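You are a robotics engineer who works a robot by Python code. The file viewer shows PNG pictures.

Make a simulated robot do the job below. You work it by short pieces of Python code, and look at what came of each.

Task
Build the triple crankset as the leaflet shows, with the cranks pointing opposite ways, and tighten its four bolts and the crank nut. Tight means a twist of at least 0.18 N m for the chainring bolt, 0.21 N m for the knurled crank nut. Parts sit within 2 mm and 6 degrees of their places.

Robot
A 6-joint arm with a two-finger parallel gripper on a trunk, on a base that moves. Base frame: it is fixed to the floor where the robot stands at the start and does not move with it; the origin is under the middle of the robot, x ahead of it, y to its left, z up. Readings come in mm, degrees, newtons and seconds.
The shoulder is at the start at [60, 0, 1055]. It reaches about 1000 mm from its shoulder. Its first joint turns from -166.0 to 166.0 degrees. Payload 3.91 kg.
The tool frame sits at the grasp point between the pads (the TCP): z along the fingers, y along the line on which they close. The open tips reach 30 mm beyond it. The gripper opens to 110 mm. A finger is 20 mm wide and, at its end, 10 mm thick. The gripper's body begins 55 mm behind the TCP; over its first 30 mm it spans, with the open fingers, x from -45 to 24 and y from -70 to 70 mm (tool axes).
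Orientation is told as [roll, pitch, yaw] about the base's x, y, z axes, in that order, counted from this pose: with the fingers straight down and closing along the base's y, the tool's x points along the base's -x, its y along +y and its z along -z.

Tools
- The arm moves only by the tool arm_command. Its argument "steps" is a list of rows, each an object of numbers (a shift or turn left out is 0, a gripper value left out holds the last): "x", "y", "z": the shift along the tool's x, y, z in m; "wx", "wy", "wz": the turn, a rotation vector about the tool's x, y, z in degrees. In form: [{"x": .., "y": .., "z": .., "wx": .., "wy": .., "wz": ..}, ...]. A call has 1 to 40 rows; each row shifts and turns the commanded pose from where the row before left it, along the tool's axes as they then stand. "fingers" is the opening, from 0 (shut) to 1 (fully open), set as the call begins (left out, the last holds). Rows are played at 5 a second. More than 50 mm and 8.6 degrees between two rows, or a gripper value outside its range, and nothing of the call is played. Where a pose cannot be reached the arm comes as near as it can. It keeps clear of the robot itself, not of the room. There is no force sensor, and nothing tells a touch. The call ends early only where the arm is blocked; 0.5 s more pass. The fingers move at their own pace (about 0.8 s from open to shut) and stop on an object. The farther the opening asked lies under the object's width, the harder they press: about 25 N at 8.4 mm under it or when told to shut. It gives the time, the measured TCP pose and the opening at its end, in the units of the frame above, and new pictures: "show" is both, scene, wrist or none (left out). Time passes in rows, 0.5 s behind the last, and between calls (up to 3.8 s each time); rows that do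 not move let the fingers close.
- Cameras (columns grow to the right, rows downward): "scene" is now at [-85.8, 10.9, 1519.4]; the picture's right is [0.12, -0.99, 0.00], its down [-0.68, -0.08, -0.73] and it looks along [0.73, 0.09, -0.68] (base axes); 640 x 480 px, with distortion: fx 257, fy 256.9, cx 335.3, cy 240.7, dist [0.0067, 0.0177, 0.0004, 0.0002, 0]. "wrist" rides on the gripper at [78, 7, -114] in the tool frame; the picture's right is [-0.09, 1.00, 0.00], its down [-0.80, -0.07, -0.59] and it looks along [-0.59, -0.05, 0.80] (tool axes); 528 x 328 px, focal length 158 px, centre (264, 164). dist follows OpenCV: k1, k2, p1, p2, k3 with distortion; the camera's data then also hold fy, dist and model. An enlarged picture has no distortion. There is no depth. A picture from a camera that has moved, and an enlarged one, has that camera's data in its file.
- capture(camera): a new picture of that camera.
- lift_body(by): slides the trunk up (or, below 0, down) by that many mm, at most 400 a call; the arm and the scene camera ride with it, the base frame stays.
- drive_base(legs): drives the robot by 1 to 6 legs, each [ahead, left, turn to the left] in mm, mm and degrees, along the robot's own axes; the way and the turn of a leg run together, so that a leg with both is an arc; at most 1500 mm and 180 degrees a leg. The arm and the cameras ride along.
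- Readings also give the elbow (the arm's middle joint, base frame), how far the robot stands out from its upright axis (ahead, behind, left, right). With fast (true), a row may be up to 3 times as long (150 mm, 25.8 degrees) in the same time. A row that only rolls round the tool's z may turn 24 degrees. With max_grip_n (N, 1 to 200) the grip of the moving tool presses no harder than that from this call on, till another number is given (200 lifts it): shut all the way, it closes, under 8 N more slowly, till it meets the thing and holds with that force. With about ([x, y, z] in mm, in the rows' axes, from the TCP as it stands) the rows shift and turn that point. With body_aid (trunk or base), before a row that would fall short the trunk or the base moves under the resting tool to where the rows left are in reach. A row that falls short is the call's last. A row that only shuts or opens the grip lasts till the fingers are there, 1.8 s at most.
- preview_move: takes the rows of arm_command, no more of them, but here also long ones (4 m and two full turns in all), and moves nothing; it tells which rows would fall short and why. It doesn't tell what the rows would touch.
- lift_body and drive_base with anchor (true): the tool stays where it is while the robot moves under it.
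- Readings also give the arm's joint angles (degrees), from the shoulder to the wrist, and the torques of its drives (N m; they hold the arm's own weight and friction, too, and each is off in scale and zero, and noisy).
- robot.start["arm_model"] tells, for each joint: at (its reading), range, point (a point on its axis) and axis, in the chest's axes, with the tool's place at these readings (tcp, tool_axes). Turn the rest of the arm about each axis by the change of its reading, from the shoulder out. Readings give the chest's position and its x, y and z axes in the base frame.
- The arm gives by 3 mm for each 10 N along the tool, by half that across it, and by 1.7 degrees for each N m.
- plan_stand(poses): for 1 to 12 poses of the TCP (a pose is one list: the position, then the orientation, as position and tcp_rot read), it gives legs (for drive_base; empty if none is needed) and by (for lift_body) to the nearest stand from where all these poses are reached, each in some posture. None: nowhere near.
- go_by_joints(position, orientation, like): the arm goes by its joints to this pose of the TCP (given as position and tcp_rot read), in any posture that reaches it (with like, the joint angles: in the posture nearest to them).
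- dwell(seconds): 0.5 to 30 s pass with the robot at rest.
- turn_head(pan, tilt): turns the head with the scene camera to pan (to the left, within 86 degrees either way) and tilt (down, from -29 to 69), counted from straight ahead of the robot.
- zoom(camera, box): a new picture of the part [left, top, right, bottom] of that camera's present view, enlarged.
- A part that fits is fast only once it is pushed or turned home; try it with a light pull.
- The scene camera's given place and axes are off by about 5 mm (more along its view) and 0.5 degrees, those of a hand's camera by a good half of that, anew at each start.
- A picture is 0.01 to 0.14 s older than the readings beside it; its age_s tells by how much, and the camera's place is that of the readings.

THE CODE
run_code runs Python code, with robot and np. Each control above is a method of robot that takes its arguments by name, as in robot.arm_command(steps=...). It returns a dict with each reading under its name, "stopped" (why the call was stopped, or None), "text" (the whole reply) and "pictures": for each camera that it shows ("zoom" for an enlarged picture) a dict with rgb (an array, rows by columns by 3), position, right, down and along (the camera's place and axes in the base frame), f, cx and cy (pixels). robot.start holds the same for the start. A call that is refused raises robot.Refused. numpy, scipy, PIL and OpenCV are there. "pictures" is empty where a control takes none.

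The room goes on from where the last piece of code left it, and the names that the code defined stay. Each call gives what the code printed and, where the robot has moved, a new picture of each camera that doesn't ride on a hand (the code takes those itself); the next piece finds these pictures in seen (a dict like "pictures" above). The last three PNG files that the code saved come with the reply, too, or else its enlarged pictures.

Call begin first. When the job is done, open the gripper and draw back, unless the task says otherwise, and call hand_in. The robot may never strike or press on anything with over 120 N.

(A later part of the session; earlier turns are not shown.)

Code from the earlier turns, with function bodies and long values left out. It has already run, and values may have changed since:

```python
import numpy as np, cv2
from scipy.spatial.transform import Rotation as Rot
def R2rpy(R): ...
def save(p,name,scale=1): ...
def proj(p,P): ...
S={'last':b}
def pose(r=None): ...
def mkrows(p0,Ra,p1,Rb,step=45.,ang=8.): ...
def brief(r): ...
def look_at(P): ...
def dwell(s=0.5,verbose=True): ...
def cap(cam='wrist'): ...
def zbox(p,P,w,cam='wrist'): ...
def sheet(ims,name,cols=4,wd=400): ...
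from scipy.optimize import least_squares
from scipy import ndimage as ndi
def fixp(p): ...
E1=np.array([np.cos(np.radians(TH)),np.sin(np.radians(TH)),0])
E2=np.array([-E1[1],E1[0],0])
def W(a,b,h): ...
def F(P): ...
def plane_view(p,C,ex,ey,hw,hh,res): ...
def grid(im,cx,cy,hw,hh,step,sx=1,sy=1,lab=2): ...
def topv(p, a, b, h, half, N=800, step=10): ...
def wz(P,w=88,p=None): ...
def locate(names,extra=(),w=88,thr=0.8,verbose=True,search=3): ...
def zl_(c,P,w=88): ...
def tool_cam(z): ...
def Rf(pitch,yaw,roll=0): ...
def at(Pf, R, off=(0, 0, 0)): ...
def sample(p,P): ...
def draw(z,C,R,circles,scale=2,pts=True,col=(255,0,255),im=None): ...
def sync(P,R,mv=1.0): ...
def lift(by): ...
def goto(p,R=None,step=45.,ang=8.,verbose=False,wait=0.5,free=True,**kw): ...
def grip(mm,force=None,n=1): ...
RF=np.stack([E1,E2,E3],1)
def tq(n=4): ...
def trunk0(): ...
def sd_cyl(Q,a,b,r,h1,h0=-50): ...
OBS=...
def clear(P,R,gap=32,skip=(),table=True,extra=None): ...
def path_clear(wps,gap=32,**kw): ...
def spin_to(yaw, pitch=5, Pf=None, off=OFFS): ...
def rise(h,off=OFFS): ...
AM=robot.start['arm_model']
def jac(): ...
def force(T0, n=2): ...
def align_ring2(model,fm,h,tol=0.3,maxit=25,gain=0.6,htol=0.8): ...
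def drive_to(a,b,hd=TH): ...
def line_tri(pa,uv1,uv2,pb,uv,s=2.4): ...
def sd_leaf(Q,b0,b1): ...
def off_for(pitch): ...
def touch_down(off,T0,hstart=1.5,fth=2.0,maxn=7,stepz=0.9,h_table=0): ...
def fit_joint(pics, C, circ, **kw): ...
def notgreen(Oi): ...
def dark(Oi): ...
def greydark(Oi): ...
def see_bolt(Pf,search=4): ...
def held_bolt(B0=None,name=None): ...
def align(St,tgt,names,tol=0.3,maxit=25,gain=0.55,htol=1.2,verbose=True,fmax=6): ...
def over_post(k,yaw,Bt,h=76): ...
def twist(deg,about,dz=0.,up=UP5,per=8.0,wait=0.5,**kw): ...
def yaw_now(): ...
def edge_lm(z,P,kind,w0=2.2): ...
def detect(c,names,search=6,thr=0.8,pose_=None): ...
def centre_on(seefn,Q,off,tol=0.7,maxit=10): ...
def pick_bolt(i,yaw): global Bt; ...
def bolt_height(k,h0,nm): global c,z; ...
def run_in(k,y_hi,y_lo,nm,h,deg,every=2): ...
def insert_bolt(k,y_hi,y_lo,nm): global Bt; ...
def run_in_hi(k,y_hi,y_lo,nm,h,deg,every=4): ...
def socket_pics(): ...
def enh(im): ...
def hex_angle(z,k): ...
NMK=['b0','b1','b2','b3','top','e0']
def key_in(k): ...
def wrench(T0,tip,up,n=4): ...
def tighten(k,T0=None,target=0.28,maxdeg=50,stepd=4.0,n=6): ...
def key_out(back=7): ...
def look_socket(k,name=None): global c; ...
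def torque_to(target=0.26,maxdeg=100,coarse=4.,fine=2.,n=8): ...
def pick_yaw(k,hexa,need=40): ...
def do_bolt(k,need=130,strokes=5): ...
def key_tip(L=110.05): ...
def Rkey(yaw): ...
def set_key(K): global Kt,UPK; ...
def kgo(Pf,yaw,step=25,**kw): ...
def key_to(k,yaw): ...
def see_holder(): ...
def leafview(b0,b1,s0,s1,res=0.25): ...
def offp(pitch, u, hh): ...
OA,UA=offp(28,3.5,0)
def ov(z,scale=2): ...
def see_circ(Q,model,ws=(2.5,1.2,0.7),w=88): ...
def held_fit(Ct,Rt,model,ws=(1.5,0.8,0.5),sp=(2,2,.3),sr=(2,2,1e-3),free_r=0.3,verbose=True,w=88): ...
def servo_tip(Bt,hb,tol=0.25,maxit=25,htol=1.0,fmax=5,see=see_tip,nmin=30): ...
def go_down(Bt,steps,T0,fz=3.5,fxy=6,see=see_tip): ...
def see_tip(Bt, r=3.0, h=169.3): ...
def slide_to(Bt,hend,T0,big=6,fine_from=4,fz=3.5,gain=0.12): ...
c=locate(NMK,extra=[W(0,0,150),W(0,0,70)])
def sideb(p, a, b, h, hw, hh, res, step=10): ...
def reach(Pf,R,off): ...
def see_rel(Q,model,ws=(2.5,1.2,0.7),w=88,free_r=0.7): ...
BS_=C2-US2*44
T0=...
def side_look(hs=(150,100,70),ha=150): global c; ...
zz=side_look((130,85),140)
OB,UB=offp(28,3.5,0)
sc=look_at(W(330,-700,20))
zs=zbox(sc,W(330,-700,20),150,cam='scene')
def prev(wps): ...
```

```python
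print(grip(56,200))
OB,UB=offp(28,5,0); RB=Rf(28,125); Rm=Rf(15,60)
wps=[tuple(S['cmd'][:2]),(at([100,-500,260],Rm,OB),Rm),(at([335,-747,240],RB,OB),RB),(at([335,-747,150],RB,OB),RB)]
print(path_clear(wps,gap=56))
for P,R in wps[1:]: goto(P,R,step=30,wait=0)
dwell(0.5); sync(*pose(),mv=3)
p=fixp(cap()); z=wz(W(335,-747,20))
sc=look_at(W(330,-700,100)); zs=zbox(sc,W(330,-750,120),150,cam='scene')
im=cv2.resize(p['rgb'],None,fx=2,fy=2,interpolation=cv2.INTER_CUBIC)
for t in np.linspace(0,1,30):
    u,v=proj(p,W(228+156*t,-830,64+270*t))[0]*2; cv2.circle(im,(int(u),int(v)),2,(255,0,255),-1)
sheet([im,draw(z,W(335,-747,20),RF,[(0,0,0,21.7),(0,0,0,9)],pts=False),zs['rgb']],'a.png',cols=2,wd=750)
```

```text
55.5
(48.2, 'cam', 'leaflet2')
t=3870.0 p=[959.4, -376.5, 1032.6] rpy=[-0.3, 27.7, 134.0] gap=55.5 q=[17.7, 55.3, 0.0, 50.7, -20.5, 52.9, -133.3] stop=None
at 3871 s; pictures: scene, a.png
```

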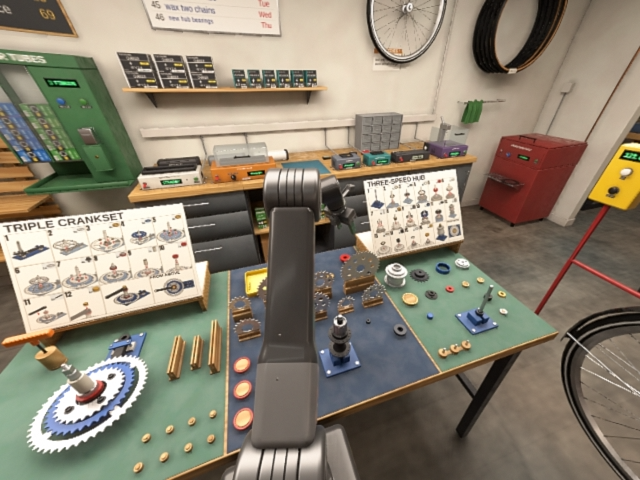

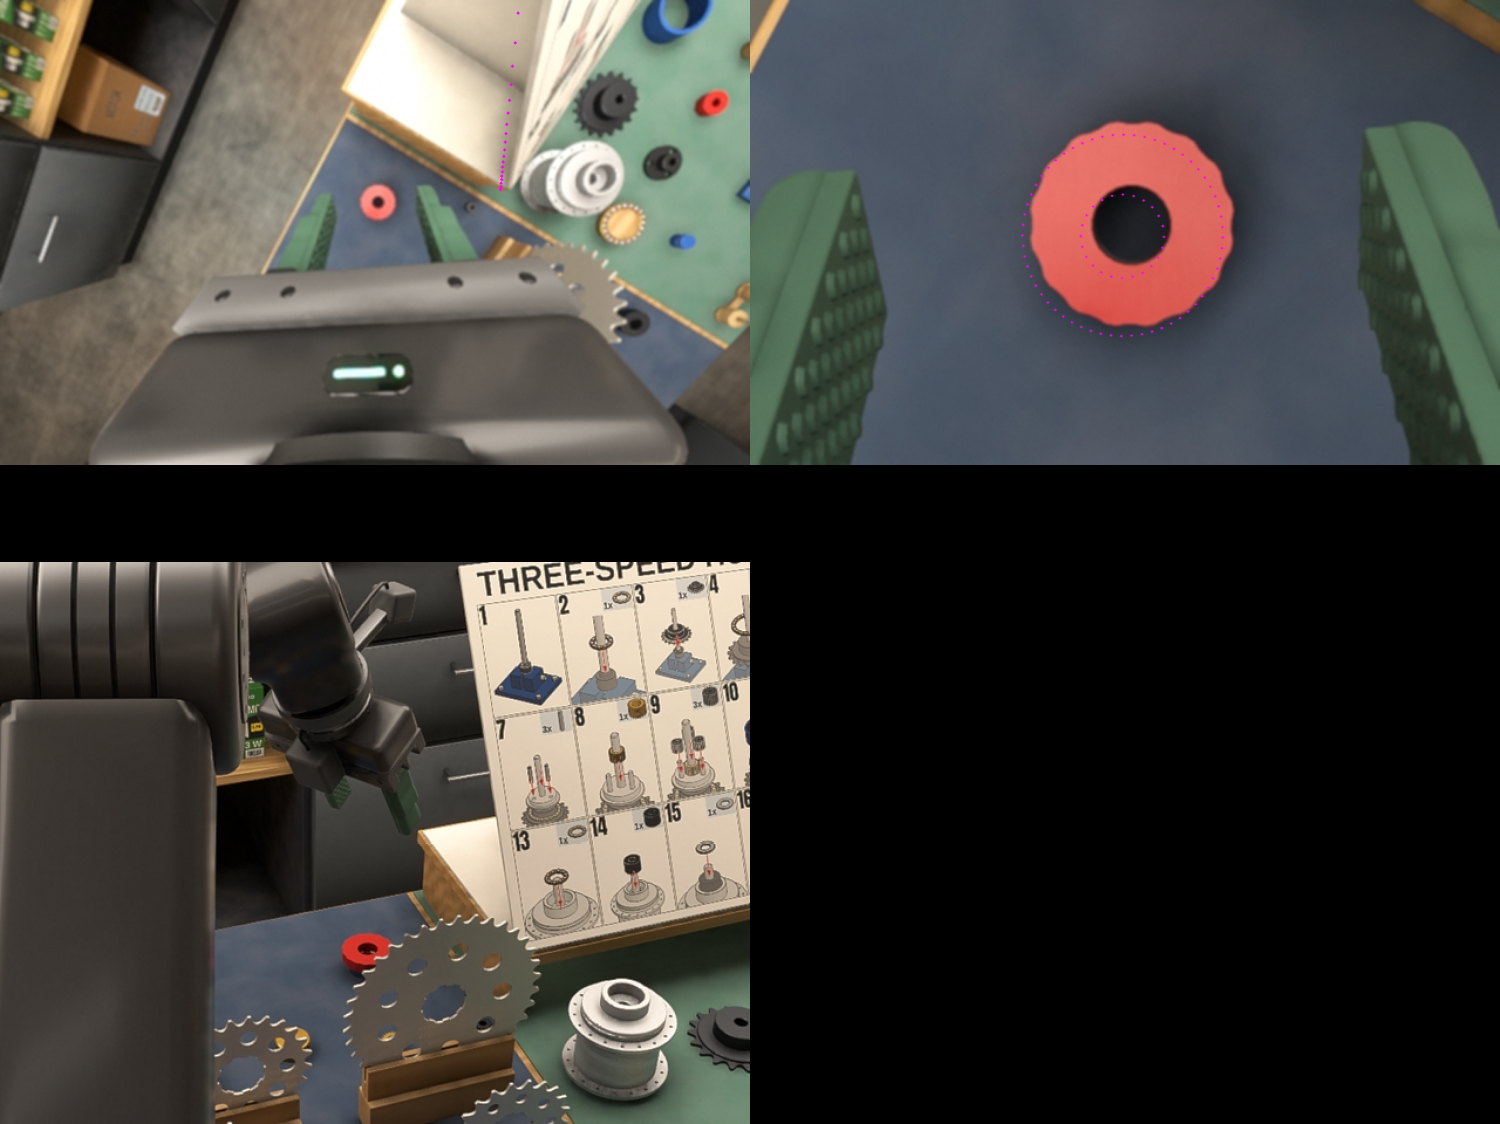

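```python
CUPB=[(0,0,0,8.8,1,list(range(0,360,6)))]
Q=np.array([335.,-750,20]); Q,n,z=see_rel(Q,CUPB,ws=(3,1.5,0.7)); print(Q,n,S['fit']['rad'])
wps=[tuple(S['cmd'][:2]),(at([*Q[:2],6],RB,OB),RB)]; print(path_clear(wps,gap=56,skip=('cupB',)),path_clear(wps,gap=56,skip=('cupB','leaflet2')))
goto(at([*Q[:2],90],RB,OB),RB,step=15); T0=tq(3)
for h in (70,50,32):
    lift(h-F(S['cmd'][0]+S['cmd'][1]@OB)[2]); dwell(0.5,False)
    f=force(T0); Q,n,z=see_rel(Q,CUPB); print(h,F(pose()[0]+pose()[1]@OB),f,Q,n,S['fit']['rad'])
    if np.linalg.norm(f)>4: break
Q,z=centre_on(lambda Q:see_rel(Q,CUPB),Q,OB,tol=0.5)
zs=zbox(cap('scene'),W(280,-720,120),130,cam='scene')
sheet([draw(z,S['Ct'],S['Rt'],CUPB+[(0,0,0,22)]),zs['rgb']],'a.png',cols=2,wd=750)
```

```text
[ 336.59 -749.92   20.  ] 60 [8.53]
(29.9, 'cam', 'leaflet2') (62.9, 'conn', 'nut')
70 [ 335.65 -748.76   69.92] [-0.29  0.01  0.38] [ 336.37 -750.38   20.  ] 60 [8.59]
50 [ 335.32 -748.91   51.12] [-0.27 -0.15  0.33] [ 335.86 -750.34   20.  ] 60 [8.64]
32 [ 336.44 -748.28   31.72] [-0.02 -0.17  0.31] [ 336.78 -749.87   20.  ] 60 [8.59]
centred [  0.39  -0.2  -10.42] score 60.00 3
at 3881 s; pictures: scene, a.png
```

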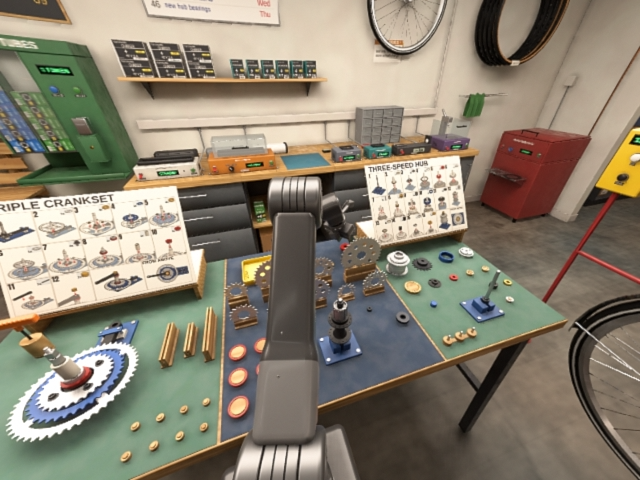

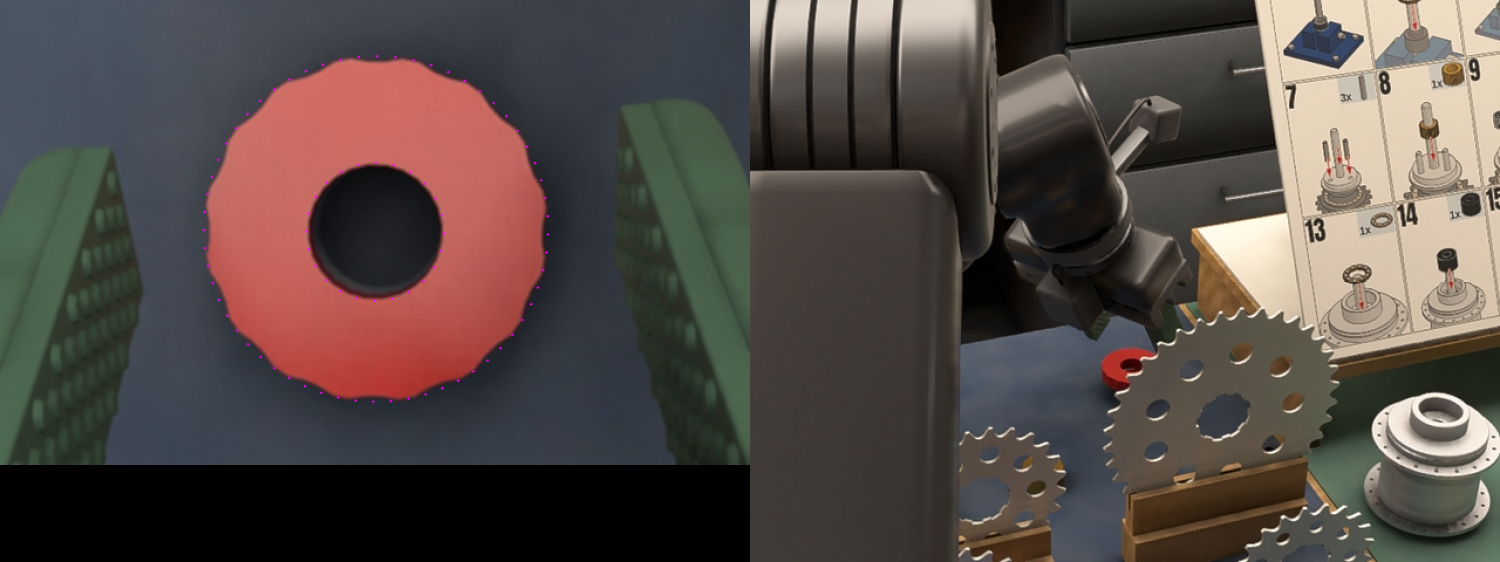

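```python
print(grip(51,200)); T0=tq(3)
h=np.mean([F(pose()[0]+pose()[1]@OB)[2],F(S['cmd'][0]+S['cmd'][1]@OB)[2]]); lift(12-h); dwell(0.5,False); print(force(T0)); lift(-6); dwell(0.5,False); print(force(T0))
Q,n,z=see_rel(Q,CUPB); print(S['Rt'].T@(S['Ct']-OB),S['fit']['rad'])
print(grip(47,200)); print(grip(0,6)); print(grip(0,200)); print(force(T0,3))
hs=F(pose()[0]+pose()[1]@OB)[2]; print(hs)
Rt=pose()[1].T@RF; CtB,RtB,z=held_fit(OB+UB*14,Rt,CUPB,sr=(1e-3,)*3,free_r=0.5); print(Rt.T@(CtB-OB))
lift(15); dwell(0.5,False); print(force(T0,3),S['last']['finger_gap'])
C2,R2,z=held_fit(CtB,RtB,CUPB,sr=(1e-3,)*3,free_r=0.5)
zs=zbox(cap('scene'),W(*Q),50,cam='scene')
sheet([draw(z,C2,R2,CUPB),zs['rgb']],'a.png',cols=2,wd=750)
```

```text
50.7
[-0.27  0.09  0.05]
[-0.37  0.46  0.25]
[-0.18  0.38 12.72] [8.64]
46.6
43.1
42.7
[-0.01  0.59  0.57]
6.357951802536377
fit n 60 inl 60 rms 0.02 dx [-0.07 -0.1  -0.   -0.    0.    0.  ] sd [0.02 0.03 0.3  0.   0.   0.  ] r [8.59]
[-0.07 -0.1  14.  ]
[-0.15  0.12 -0.37] 42.7
fit n 60 inl 60 rms 0.02 dx [-0.01 -0.   -0.   -0.    0.   -0.  ] sd [0.02 0.03 0.3  0.   0.   0.  ] r [8.6]
at 3893 s; pictures: scene, a.png
```

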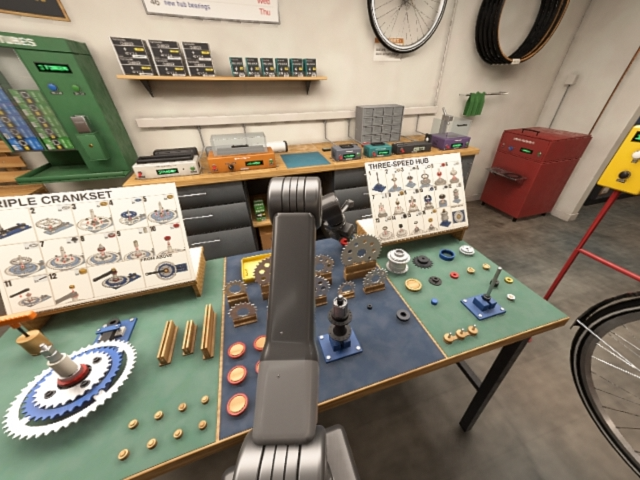

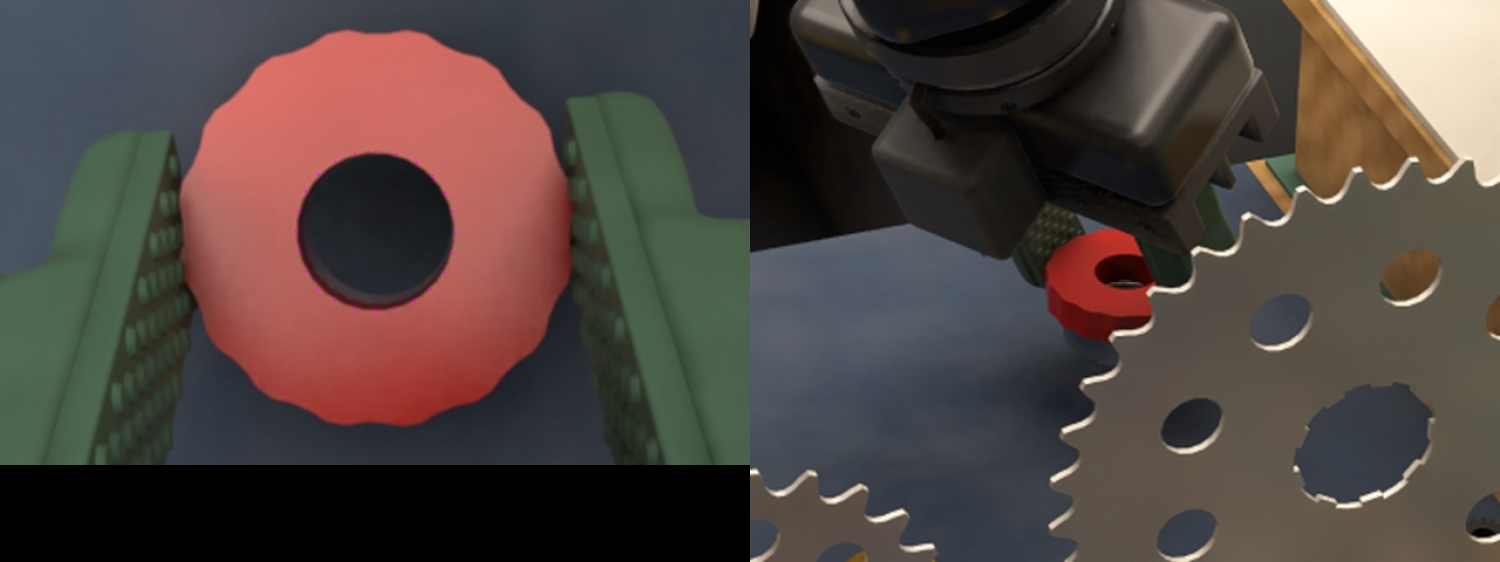

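```python
trunk0(); dwell(0.5,False); sync(*pose())
BB_=CtB-UB*20; rise(235,BB_); OBS.pop('cupB')
R110=Rf(28,110)
wps=[tuple(S['cmd'][:2]),(at([200,-600,245],R110,BB_),R110),(at([30,-280,235],R110,BB_),R110),(at([44,0,215],R110,BB_),R110),(at([44,0,182],R110,BB_),R110)]
print(path_clear(wps,gap=44),prev(wps[1:]))
for P,R in wps[1:]: goto(P,R,step=25,wait=0)
dwell(0.5); sync(*pose(),mv=3)
M4=[(0,0,0,8.7,1,list(range(0,360,6))),(0,0,-20,8.8,-1,list(range(0,360,8)))]
Rt=R110.T@RF
C2,R2,z=held_fit(CtB,Rt,M4,ws=(1.0,0.6,0.4),sr=(2,2,1e-3),free_r=0.5)
print(np.degrees(np.cross(R2[:,2],UB)),C2-R2[:,2]*20-BB_)
save(draw(z,C2,R2,M4),'a.png')
```

```text
(21.0, 'fingers', 'spindle') every row is in reach
t=3907.6 p=[551.1, 316.9, 1068.9] rpy=[0.5, 28.1, 119.7] gap=42.7 q=[-61.2, 45.2, 0.0, 64.0, -20.7, 90.1, -45.9] stop=None
fit n 101 inl 97 rms 0.06 dx [-0.02 -0.02  0.01  0.22  0.18 -0.  ] sd [0.03 0.03 0.3  0.11 0.11 0.  ] r [8.64 8.81]
[0.09 0.27 0.05] [-0.07  0.05 -0.05]
at 3908 s; pictures: scene, a.png
```

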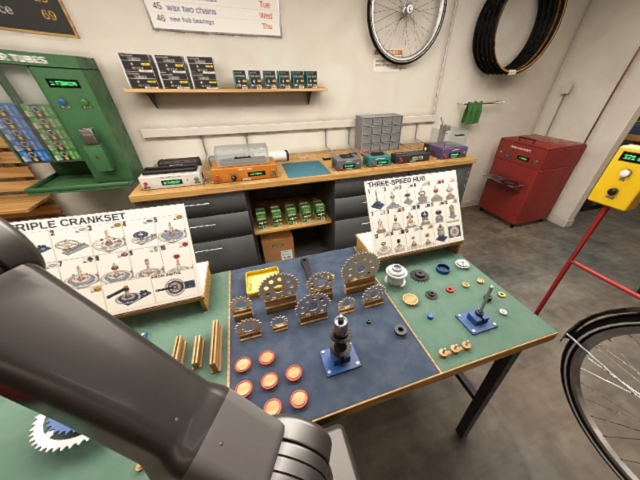

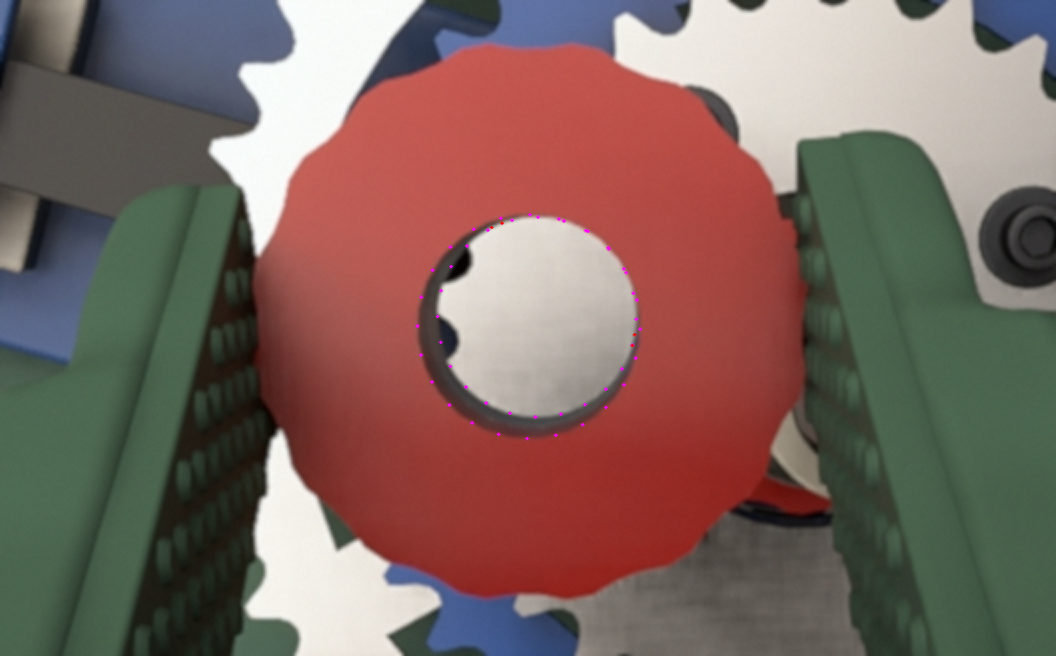

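```python
CtB=C2; BB_=C2-R2[:,2]*20
goto(at([0,0,182],R110,BB_),R110,step=10); goto(at([0,0,175],R110,BB_),R110,step=5)
ok,z,C=servo_tip(BB_,175,tol=0.8,htol=2)
if ok:
    lift(-13); dwell(0.5,False)
    ok,z,C=servo_tip(BB_,162,tol=0.25,htol=1.5)
if ok:
    T0=tq(4); ok,z=go_down(BB_,[1.5]*4+[3]*3+[1.5]*4+[2,3],T0)
if ok: hr,f=slide_to(BB_,123,T0)
print(see_tip(BB_)[:2])
z=wz(W(0,0,140),w=130); save(z,'a.png',1.5)
```

```text
ok [ -0.74  -0.21 175.48] [(1.85, 45), (1.13, 45), (0.91, 45), (0.77, 45)]
ok [ -0.02   0.17 162.08] [(0.96, 45), (0.17, 45)]
1.5 [  0.16   0.29 159.88] 45 [-0.03  0.18  0.27]
1.5 [  0.33   0.29 160.28] 45 [0.12 0.23 0.02]
1.5 [  0.22  -0.54 158.38] 45 [0.02 0.17 0.48]
1.5 [  0.36  -0.36 155.76] 45 [0.01 0.27 0.05]
3 [  0.4   -0.18 152.78] 45 [-0.36  0.68  0.69]
3 [  0.53  -0.03 150.38] 45 [-0.34  0.49  0.63]
3 [  0.58   0.17 147.84] 45 [-0.15  0.56 -0.25]
1.5 [  0.29  -0.21 146.94] 45 [-0.53  0.13  0.45]
1.5 [  0.52   0.04 143.86] 45 [-0.08  0.53 -0.09]
1.5 [  0.62   0.18 142.76] 45 [-0.1   0.39  0.36]
1.5 [  0.33  -0.21 141.96] 45 [-0.16  0.44  0.11]
2 [  0.38  -0.17 139.18] 45 [-0.38 -0.01  0.35]
3 [  0.29  -0.16 137.06] 45 [-0.74  0.06  0.52]
130.8 129.4 [-0.48 -0.12  0.56] | 127.0 126.2 [-0.51 -0.11  0.73] | 126.0 124.8 [-0.4  -0.14  0.02] | 125.0 124.9 [-0.86 -0.03  0.48] | 124.0 124.6 [-0.13 -0.16  2.3 ] | 123.0 124.6 [ 0.07 -0.5   5.31] | 
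(array([  0.23,  -0.12, 124.62]), 45)
at 3943 s; pictures: scene, a.png
```

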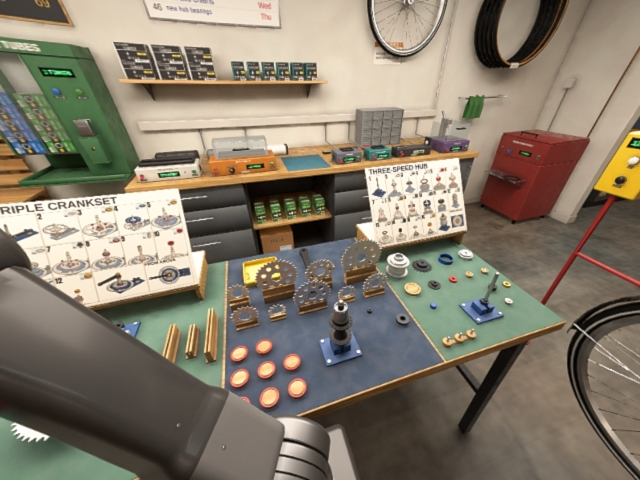

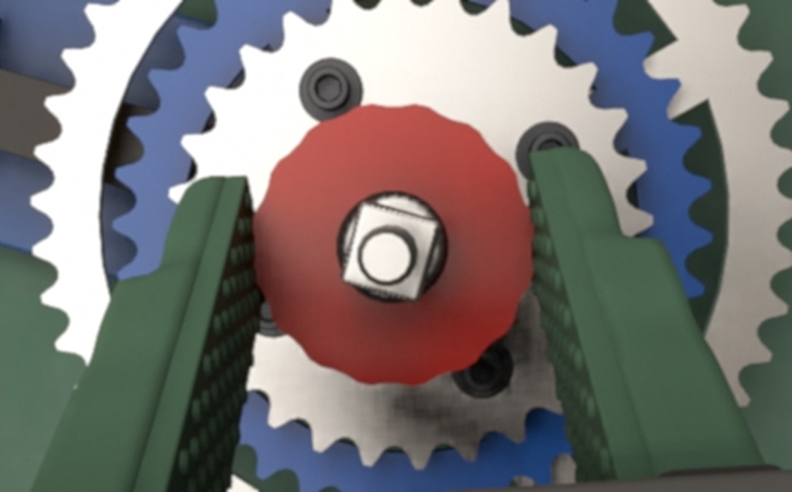

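```python
lift(-1.0); dwell(0.5,False); print(force(T0,3))
lift(2.2); dwell(0.5,False)
print(grip(47)); print(grip(58))
lift(10); dwell(0.5,False)
c=locate(NMK); zt=zl_(c,W(0,0,158)); ZSQ=zt
trunk0(); dwell(0.5,False); sync(*pose()); rise(215,OA)
OBS['cupB']=lambda Q:sd_cyl(Q,0,0,22,144,123)
zz=side_look((140,),150)
sheet([topv(zt,0,0,158.2,10,750,2),zz[0]['rgb'],sideb(zz[0],-6,0,150,20,20,0.05,2),sideb(zz[0],-21.7,0,135,20,20,0.05,2)],'a.png',cols=2,wd=750)
```

```text
[ 0.32 -0.71  7.08]
46.9
57.8
loc ['b0', 'b1', 'b2', 'top', 'e0'] corr [ 0.15 -0.47 -0.26 -0.02 -0.03 -0.06] sd [0.16 0.17 0.22] maxres 0.5 TCP F [ -3.15   9.19 171.41] rpy [ -0.31  28.22 119.48]
(37.5, 'fingers', 'cupB')
loc ['b0', 'b1', 'b2', 'b3'] corr [ 0.15  0.78  0.73  0.02 -0.02  0.02] sd [0.31 0.27 0.38] maxres 0.5 TCP F [-77.07   0.99 178.13] rpy [  0.02 -19.81   9.11]
[-185.36    6.92  253.32]
at 3960 s; pictures: scene, a.png
```

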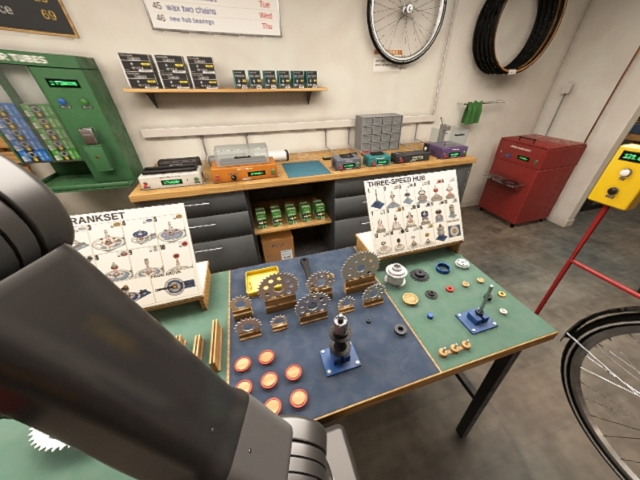

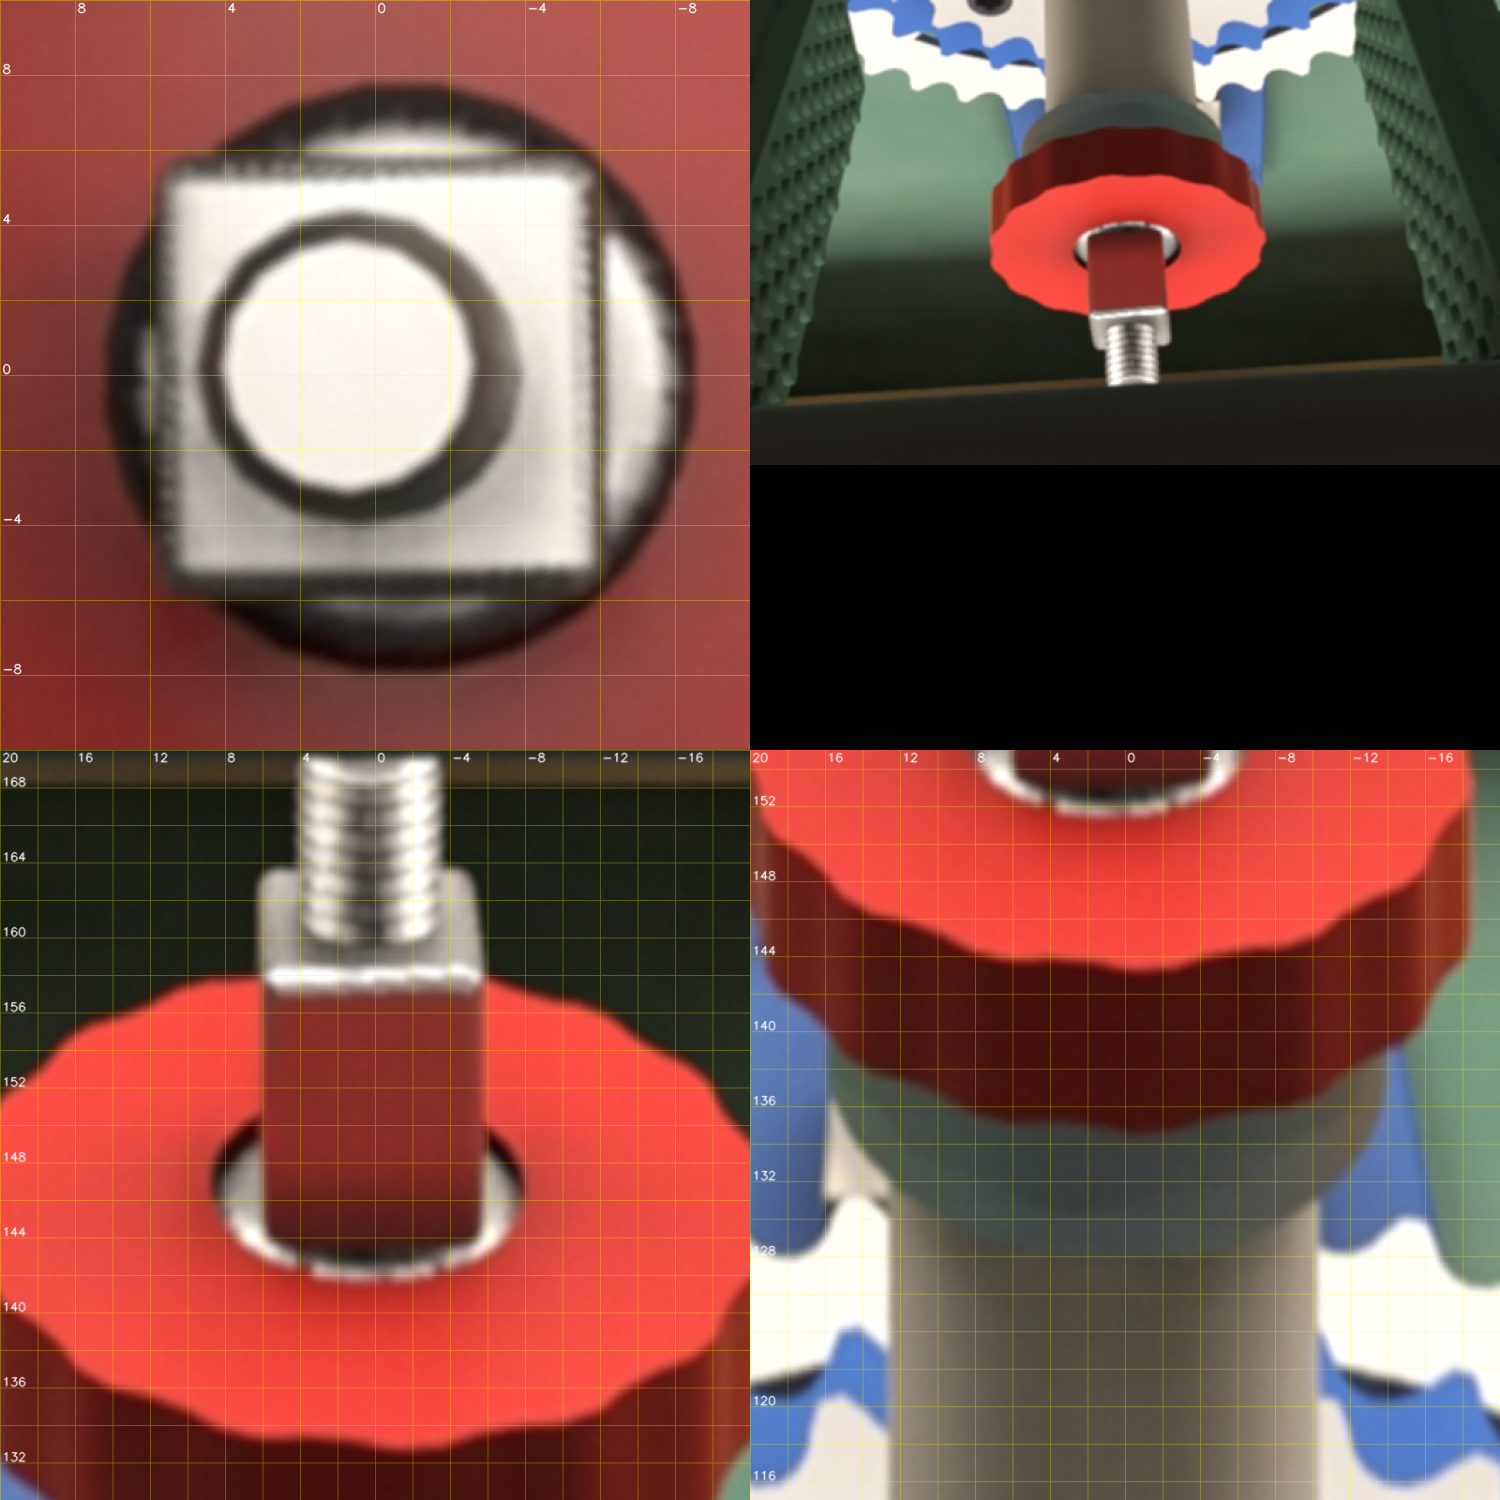

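```python
rise(255,OA); spin_to(0,pitch=0,Pf=[0,-250,265])
OC=np.array([0,0,30.7])
spin_to(-90,pitch=0,Pf=[150,-500,260],off=OC)
R=Rf(0,-180); print(prev([(at([306,-577,240],R,OC),R),(at([306,-577,100],R,OC),R),(at([306,-577,2],Rf(0,-182),OC),Rf(0,-182))]))
print(path_clear([(at([306,-577,240],R,OC),R),(at([306,-577,2],R,OC),R)],gap=45,skip=('crank',)))
spin_to(-180,pitch=0,Pf=[306,-577,230],off=OC)
goto(at([306,-577,110],R,OC),R,step=20); print(brief(S['last']))
p=fixp(cap()); z1=wz(W(382.7,-578.9,14)); z2=wz(W(300,-577,14),w=200)
sheet([p['rgb'],z1['rgb'],z2['rgb'],topv(z1,382.7,-578.9,14,25,750,5)],'a.png',cols=2,wd=750)
```

```text
every row is in reach
(46.2, 'fingers', 'nut')
t=3976.0 p=[909.4, -217.4, 991.8] rpy=[0.2, 0.0, -170.6] gap=57.8 q=[9.5, 56.1, 0.0, 48.3, -0.2, 75.4, 170.1] stop=None
at 3976 s; pictures: scene, a.png
```

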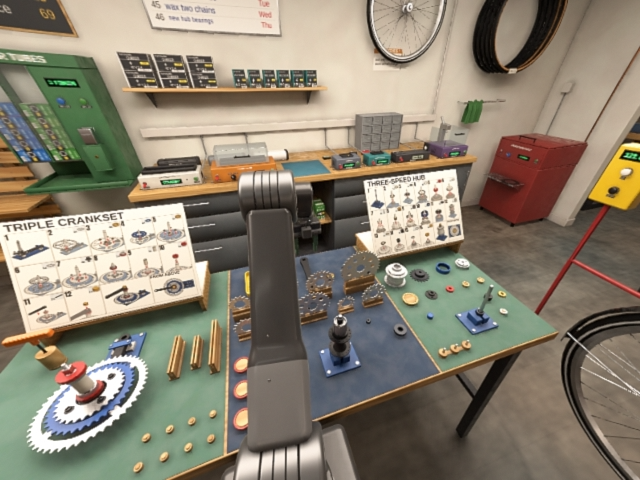

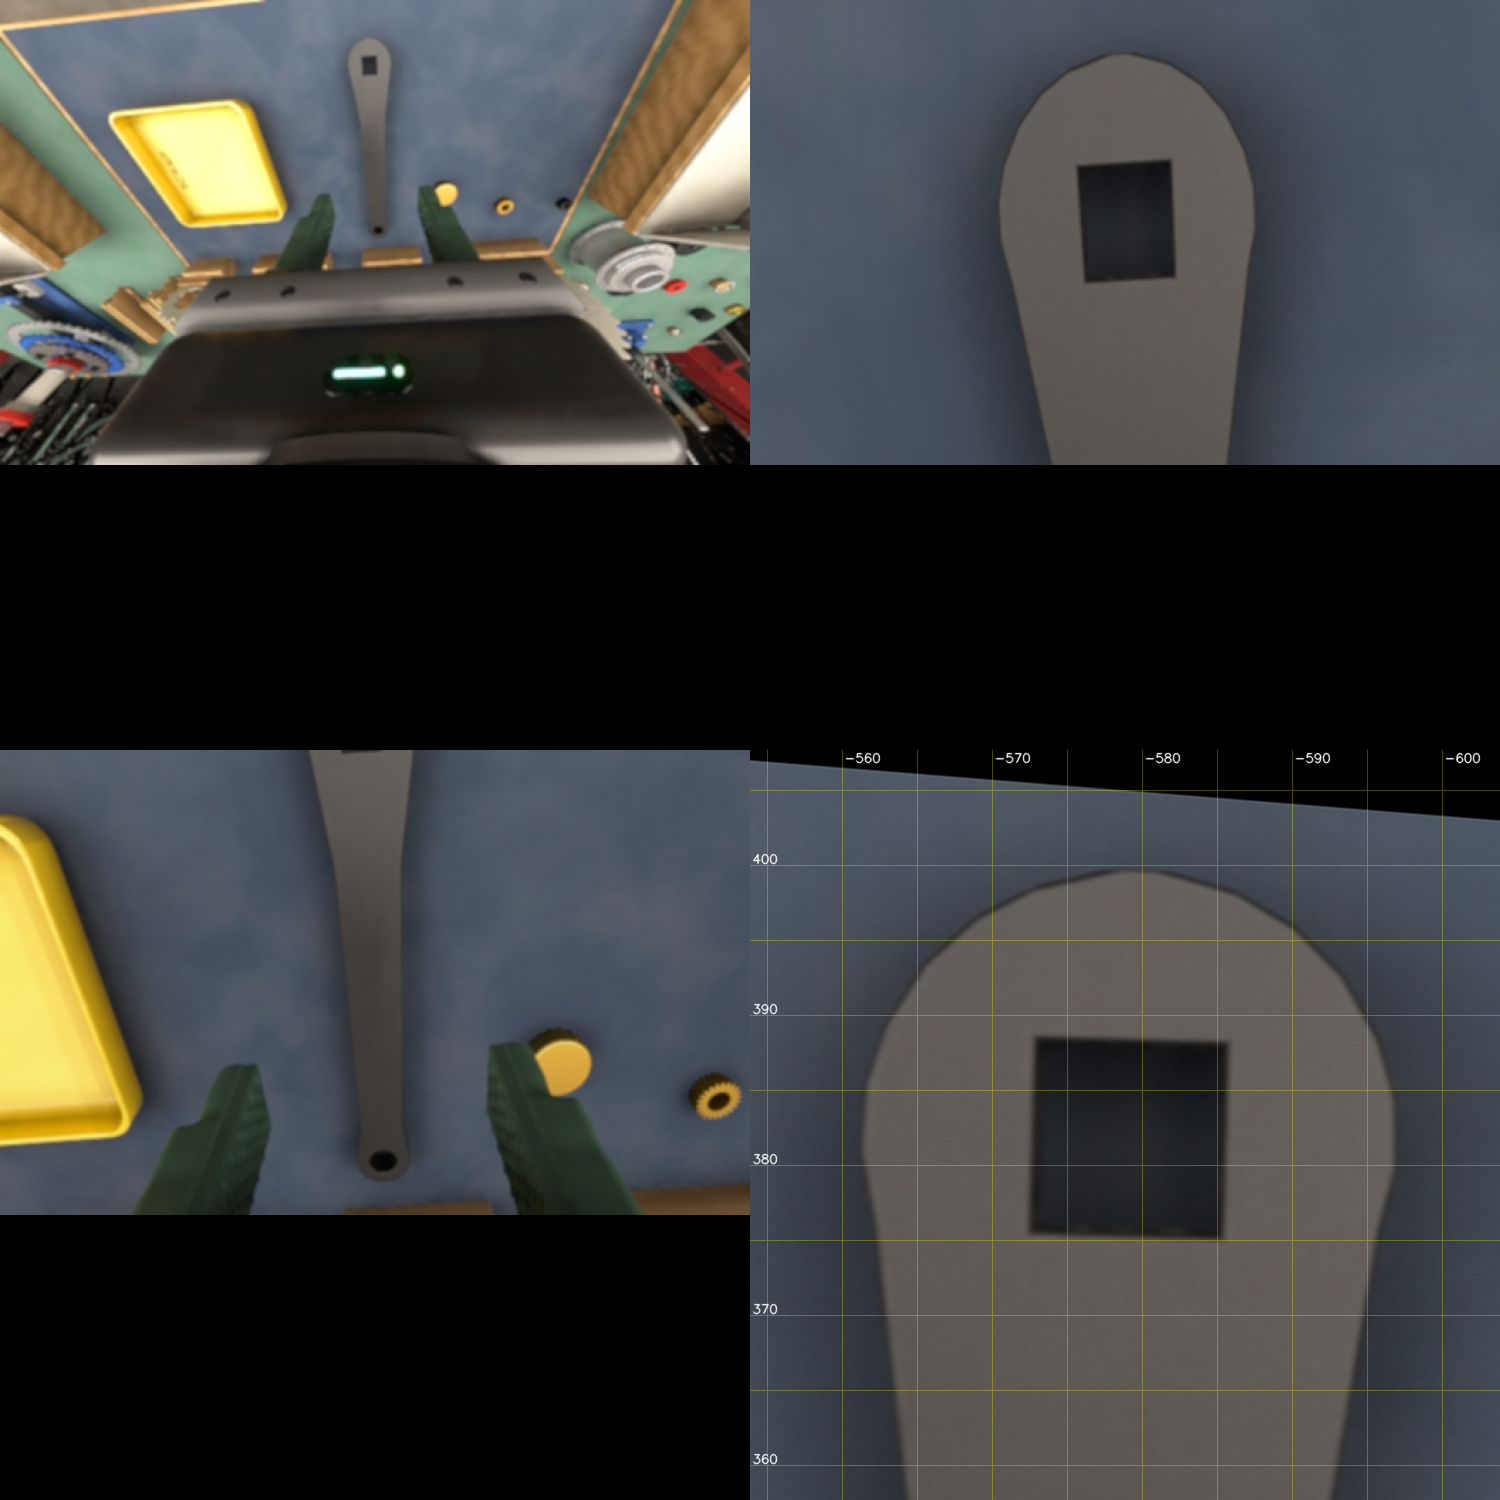

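```python
zs_=[wz(W(a,-577,14),w=100) for a in (375,330,280,225)]
res=0.1; ims=[plane_view(z,W(300,-577,14),E1,E2,105,25,res).astype(float) for z in zs_]
aa=300+(np.arange(ims[0].shape[1])-ims[0].shape[1]/2)*res
im=np.zeros_like(ims[0])
for I,(lo,hi) in zip(ims,((358,420),(310,358),(255,310),(180,255))): m=(aa>=lo)&(aa<hi); im[:,m]=I[:,m]
im=im.astype(np.uint8)
g=grid(cv2.resize(im,None,fx=0.7,fy=0.7),300,-577,105,25,10); save(g,'a.png')
ft=ndi.gaussian_filter(im[...,0].astype(float)-im[...,2],2)
mask=ft>(np.median(ft[:20])+np.median(ft[240:260,1000:1400]))/2
lab,n=ndi.label(mask); mask=lab==lab[250,1200]
bb=-577+(im.shape[0]/2-np.arange(im.shape[0]))*res
for a in range(205,400,10):
    j=np.argmin(abs(aa-a)); k=np.where(mask[:,j])[0]
    if len(k): print(a,'%.1f %.1f'%((k.max()-k.min()+1)*res,bb[k].mean()),end=' | ')
ii,jj=np.where(mask); print('\nCoM',aa[jj].mean(),bb[ii].mean(),'area',mask.sum()*res*res)
```

```text
205 21.7 -574.2 | 215 25.7 -574.3 | 225 23.5 -574.6 | 235 21.0 -575.0 | 245 21.2 -575.1 | 255 21.4 -575.4 | 265 21.7 -575.7 | 275 22.0 -576.0 | 285 22.7 -576.4 | 295 23.0 -576.8 | 305 23.9 -577.3 | 315 23.5 -577.2 | 325 24.0 -577.5 | 335 24.3 -577.8 | 345 25.4 -578.1 | 355 28.4 -578.4 | 365 31.4 -578.8 | 375 34.1 -579.0 | 385 35.8 -579.1 | 395 24.5 -579.2 | 
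CoM 306.18024745966056 -576.9627053327436 area 4951.110000000001
at 3976 s; pictures: a.png
```

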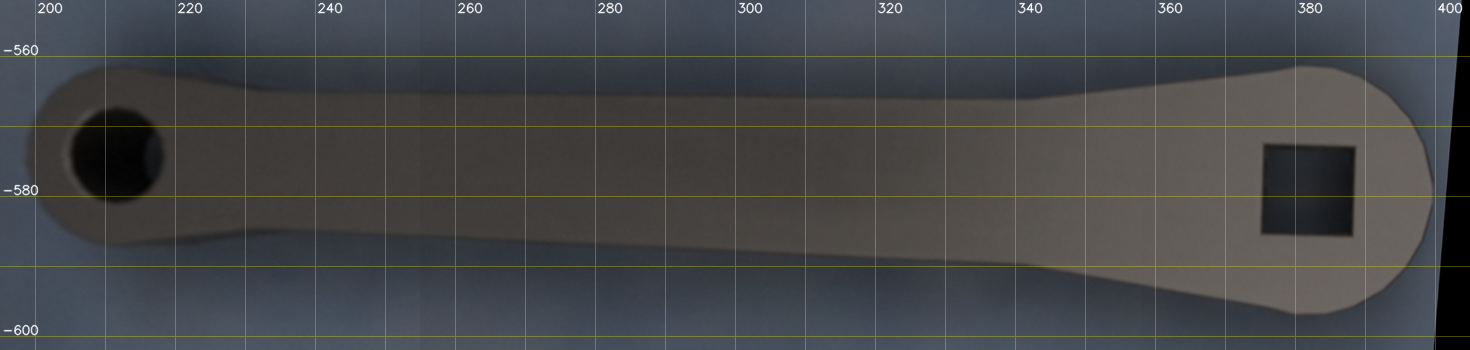

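```python
def fit_square(z,C,R,half=6.5,ws=(2.0,1.0,0.5),span=0.75):
    # dark/bright square in the plane (R[:,0],R[:,1]) about C; returns centre, axes, half sides
    x=np.array([0,0,0,half,half],float); C=np.array(C,float)
    for w in ws:
        Rr=R@Rot.from_rotvec([0,0,x[2]]).as_matrix(); Cc=C+R[:,:2]@x[:2]; rows=[]; rhs=[]
        for k,(n,t) in enumerate((((1,0),(0,1)),((-1,0),(0,-1)),((0,1),(-1,0)),((0,-1),(1,0)))):
            N=Rr[:,:2]@np.array(n,float); T=Rr[:,:2]@np.array(t,float); hs=x[3+k//2]; s=np.arange(-w-0.5,w+0.5,0.04)
            for tt in np.linspace(-span,span,11)*half:
                v=np.mean([sample(z,(Cc+T*(tt+d)+N*(hs+s)[:,None])[None])[0][0] for d in(-.3,0,.3)],0)
                g=np.linalg.norm(ndi.gaussian_filter1d(v,3,axis=0,order=1),axis=1); g[:12]=0; g[-12:]=0
                pk=[j for j in range(1,len(g)-1) if g[j]>=g[j-1] and g[j]>g[j+1] and g[j]>0.55*g.max()]
                if not pk: continue
                j=pk[-1]; n2=R[:,:2].T@N
                rows.append([n2[0],n2[1],-tt,k<2,k>=2]); rhs.append(s[j])
        A=np.array(rows,float); b=np.array(rhs); r=least_squares(lambda d:A@d-b,np.zeros(5),loss='cauchy',f_scale=0.1); x=x+r.x; e=A@r.x-b
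    S['sq']=dict(half=x[3:],n=int((abs(e)<0.2).sum()),ang=np.degrees(x[2]))
    return C+R[:,:2]@x[:2],R@Rot.from_rotvec([0,0,x[2]]).as_matrix()
def see_sq(Q):
    P_,Rr=pose(); Rt=Rr.T@RF; Tt=Rr.T@(W(*Q)-P_); z=tool_cam(zbox(tool_cam(cap()),Tt,88))
    C,R=fit_square(z,Tt,Rt); S['Ct']=C; S['Rt']=R
    return F(P_+Rr@C),S['sq']['n'],z
Q=np.array([381.9,-578.7,14]); Q,n,z=see_sq(Q); print(Q,S['sq'])
print(grip(36,200))
RCk=Rf(0,-181.2); OSQ=np.array([74.,0,30.7])
goto(at([*Q[:2],60],RCk,OSQ),RCk,step=15); print(brief(S['last']))
T0=tq(3); lift(-36); dwell(0.5,False)
Q,z=centre_on(see_sq,Q,OSQ,tol=0.5); print(S['sq'],np.degrees(np.arctan2(S['Rt'][1,0],S['Rt'][0,0])),force(T0))
p=cap(); sheet([p['rgb'],z['rgb']],'a.png',cols=2,wd=750)
```

```text
[ 381.62 -578.68   14.  ] {'half': array([6.65, 6.53]), 'n': 44, 'ang': np.float64(-1.6431395095051733)}
35.7
t=3979.6 p=[912.7, -218.6, 941.3] rpy=[0.1, 0.0, -172.1] gap=35.7 q=[9.5, 59.4, 0.0, 50.2, -0.2, 70.1, 171.6] stop=None
centred [ -0.43   0.14 -10.  ] score 44.00 1
{'half': array([6.61, 6.51]), 'n': 44, 'ang': np.float64(-1.5381102499092028)} 0.2081099329420325 [-0.   -0.19  0.02]
at 3983 s; pictures: scene, a.png
```

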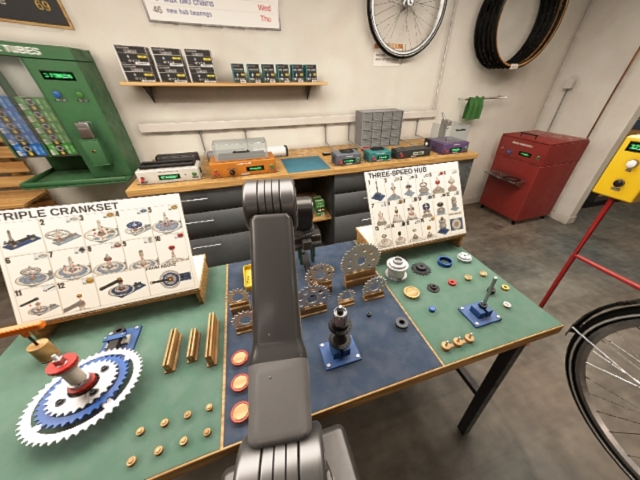

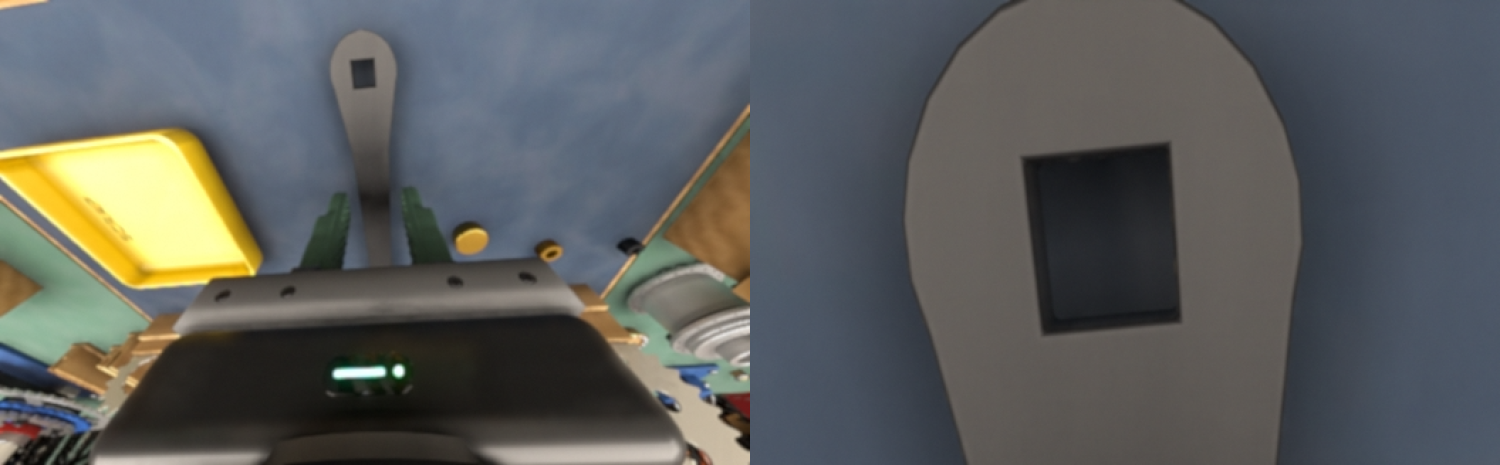

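```python
T0=tq(3)
h=np.mean([F(pose()[0]+pose()[1]@OC)[2],F(S['cmd'][0]+S['cmd'][1]@OC)[2]]); lift(6-h); dwell(0.5,False); print(force(T0)); lift(-3.8); dwell(0.5,False); print(force(T0),F(pose()[0]+pose()[1]@OC))
print(grip(27,200)); print(grip(0,6)); print(grip(0,200)); print(force(T0,3))
hs=F(pose()[0]+pose()[1]@OC)[2]; print(hs)
Q,n,z=see_sq(Q); CtC,RtC=S['Ct'].copy(),S['Rt'].copy(); print(CtC,S['sq'],np.degrees(np.arctan2(RtC[1,0],RtC[0,0])))
def held_sq(C,R):
    z=tool_cam(zbox(tool_cam(cap()),C,88)); C2,R2=fit_square(z,C,R,ws=(1.2,0.7,0.5)); print('sq',C2,S['sq'],'ang %.2f'%np.degrees(np.arctan2(R2[1,0],R2[0,0]))); return C2,R2,z
lift(3); dwell(0.5,False); held_sq(CtC,RtC)
lift(15); dwell(0.5,False); print(force(T0,3),S['last']['finger_gap']); C2,R2,z=held_sq(CtC,RtC)
zs=zbox(cap('scene'),W(300,-577,30),80,cam='scene')
sheet([z['rgb'],zs['rgb']],'a.png',cols=2,wd=750)
```

```text
[-0.13  0.09 -0.31]
[ 0.16  0.1  -0.08] [ 308.36 -576.89    3.3 ]
26.7
23.1
22.6
[-0.02  0.25 -0.39]
3.6002337933830404
[73.4   0.32 20.17] {'half': array([6.67, 6.58]), 'n': 44, 'ang': np.float64(-1.791464822327353)} 0.2618126858596713
sq [73.4   0.27 20.17] {'half': array([6.68, 6.59]), 'n': 44, 'ang': np.float64(0.09422110216238032)} ang 0.17
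[ 0.12  0.1  -2.03] 22.6
sq [73.4   0.26 20.17] {'half': array([6.68, 6.59]), 'n': 44, 'ang': np.float64(0.035729531899093926)} ang 0.23
at 3995 s; pictures: scene, a.png
```

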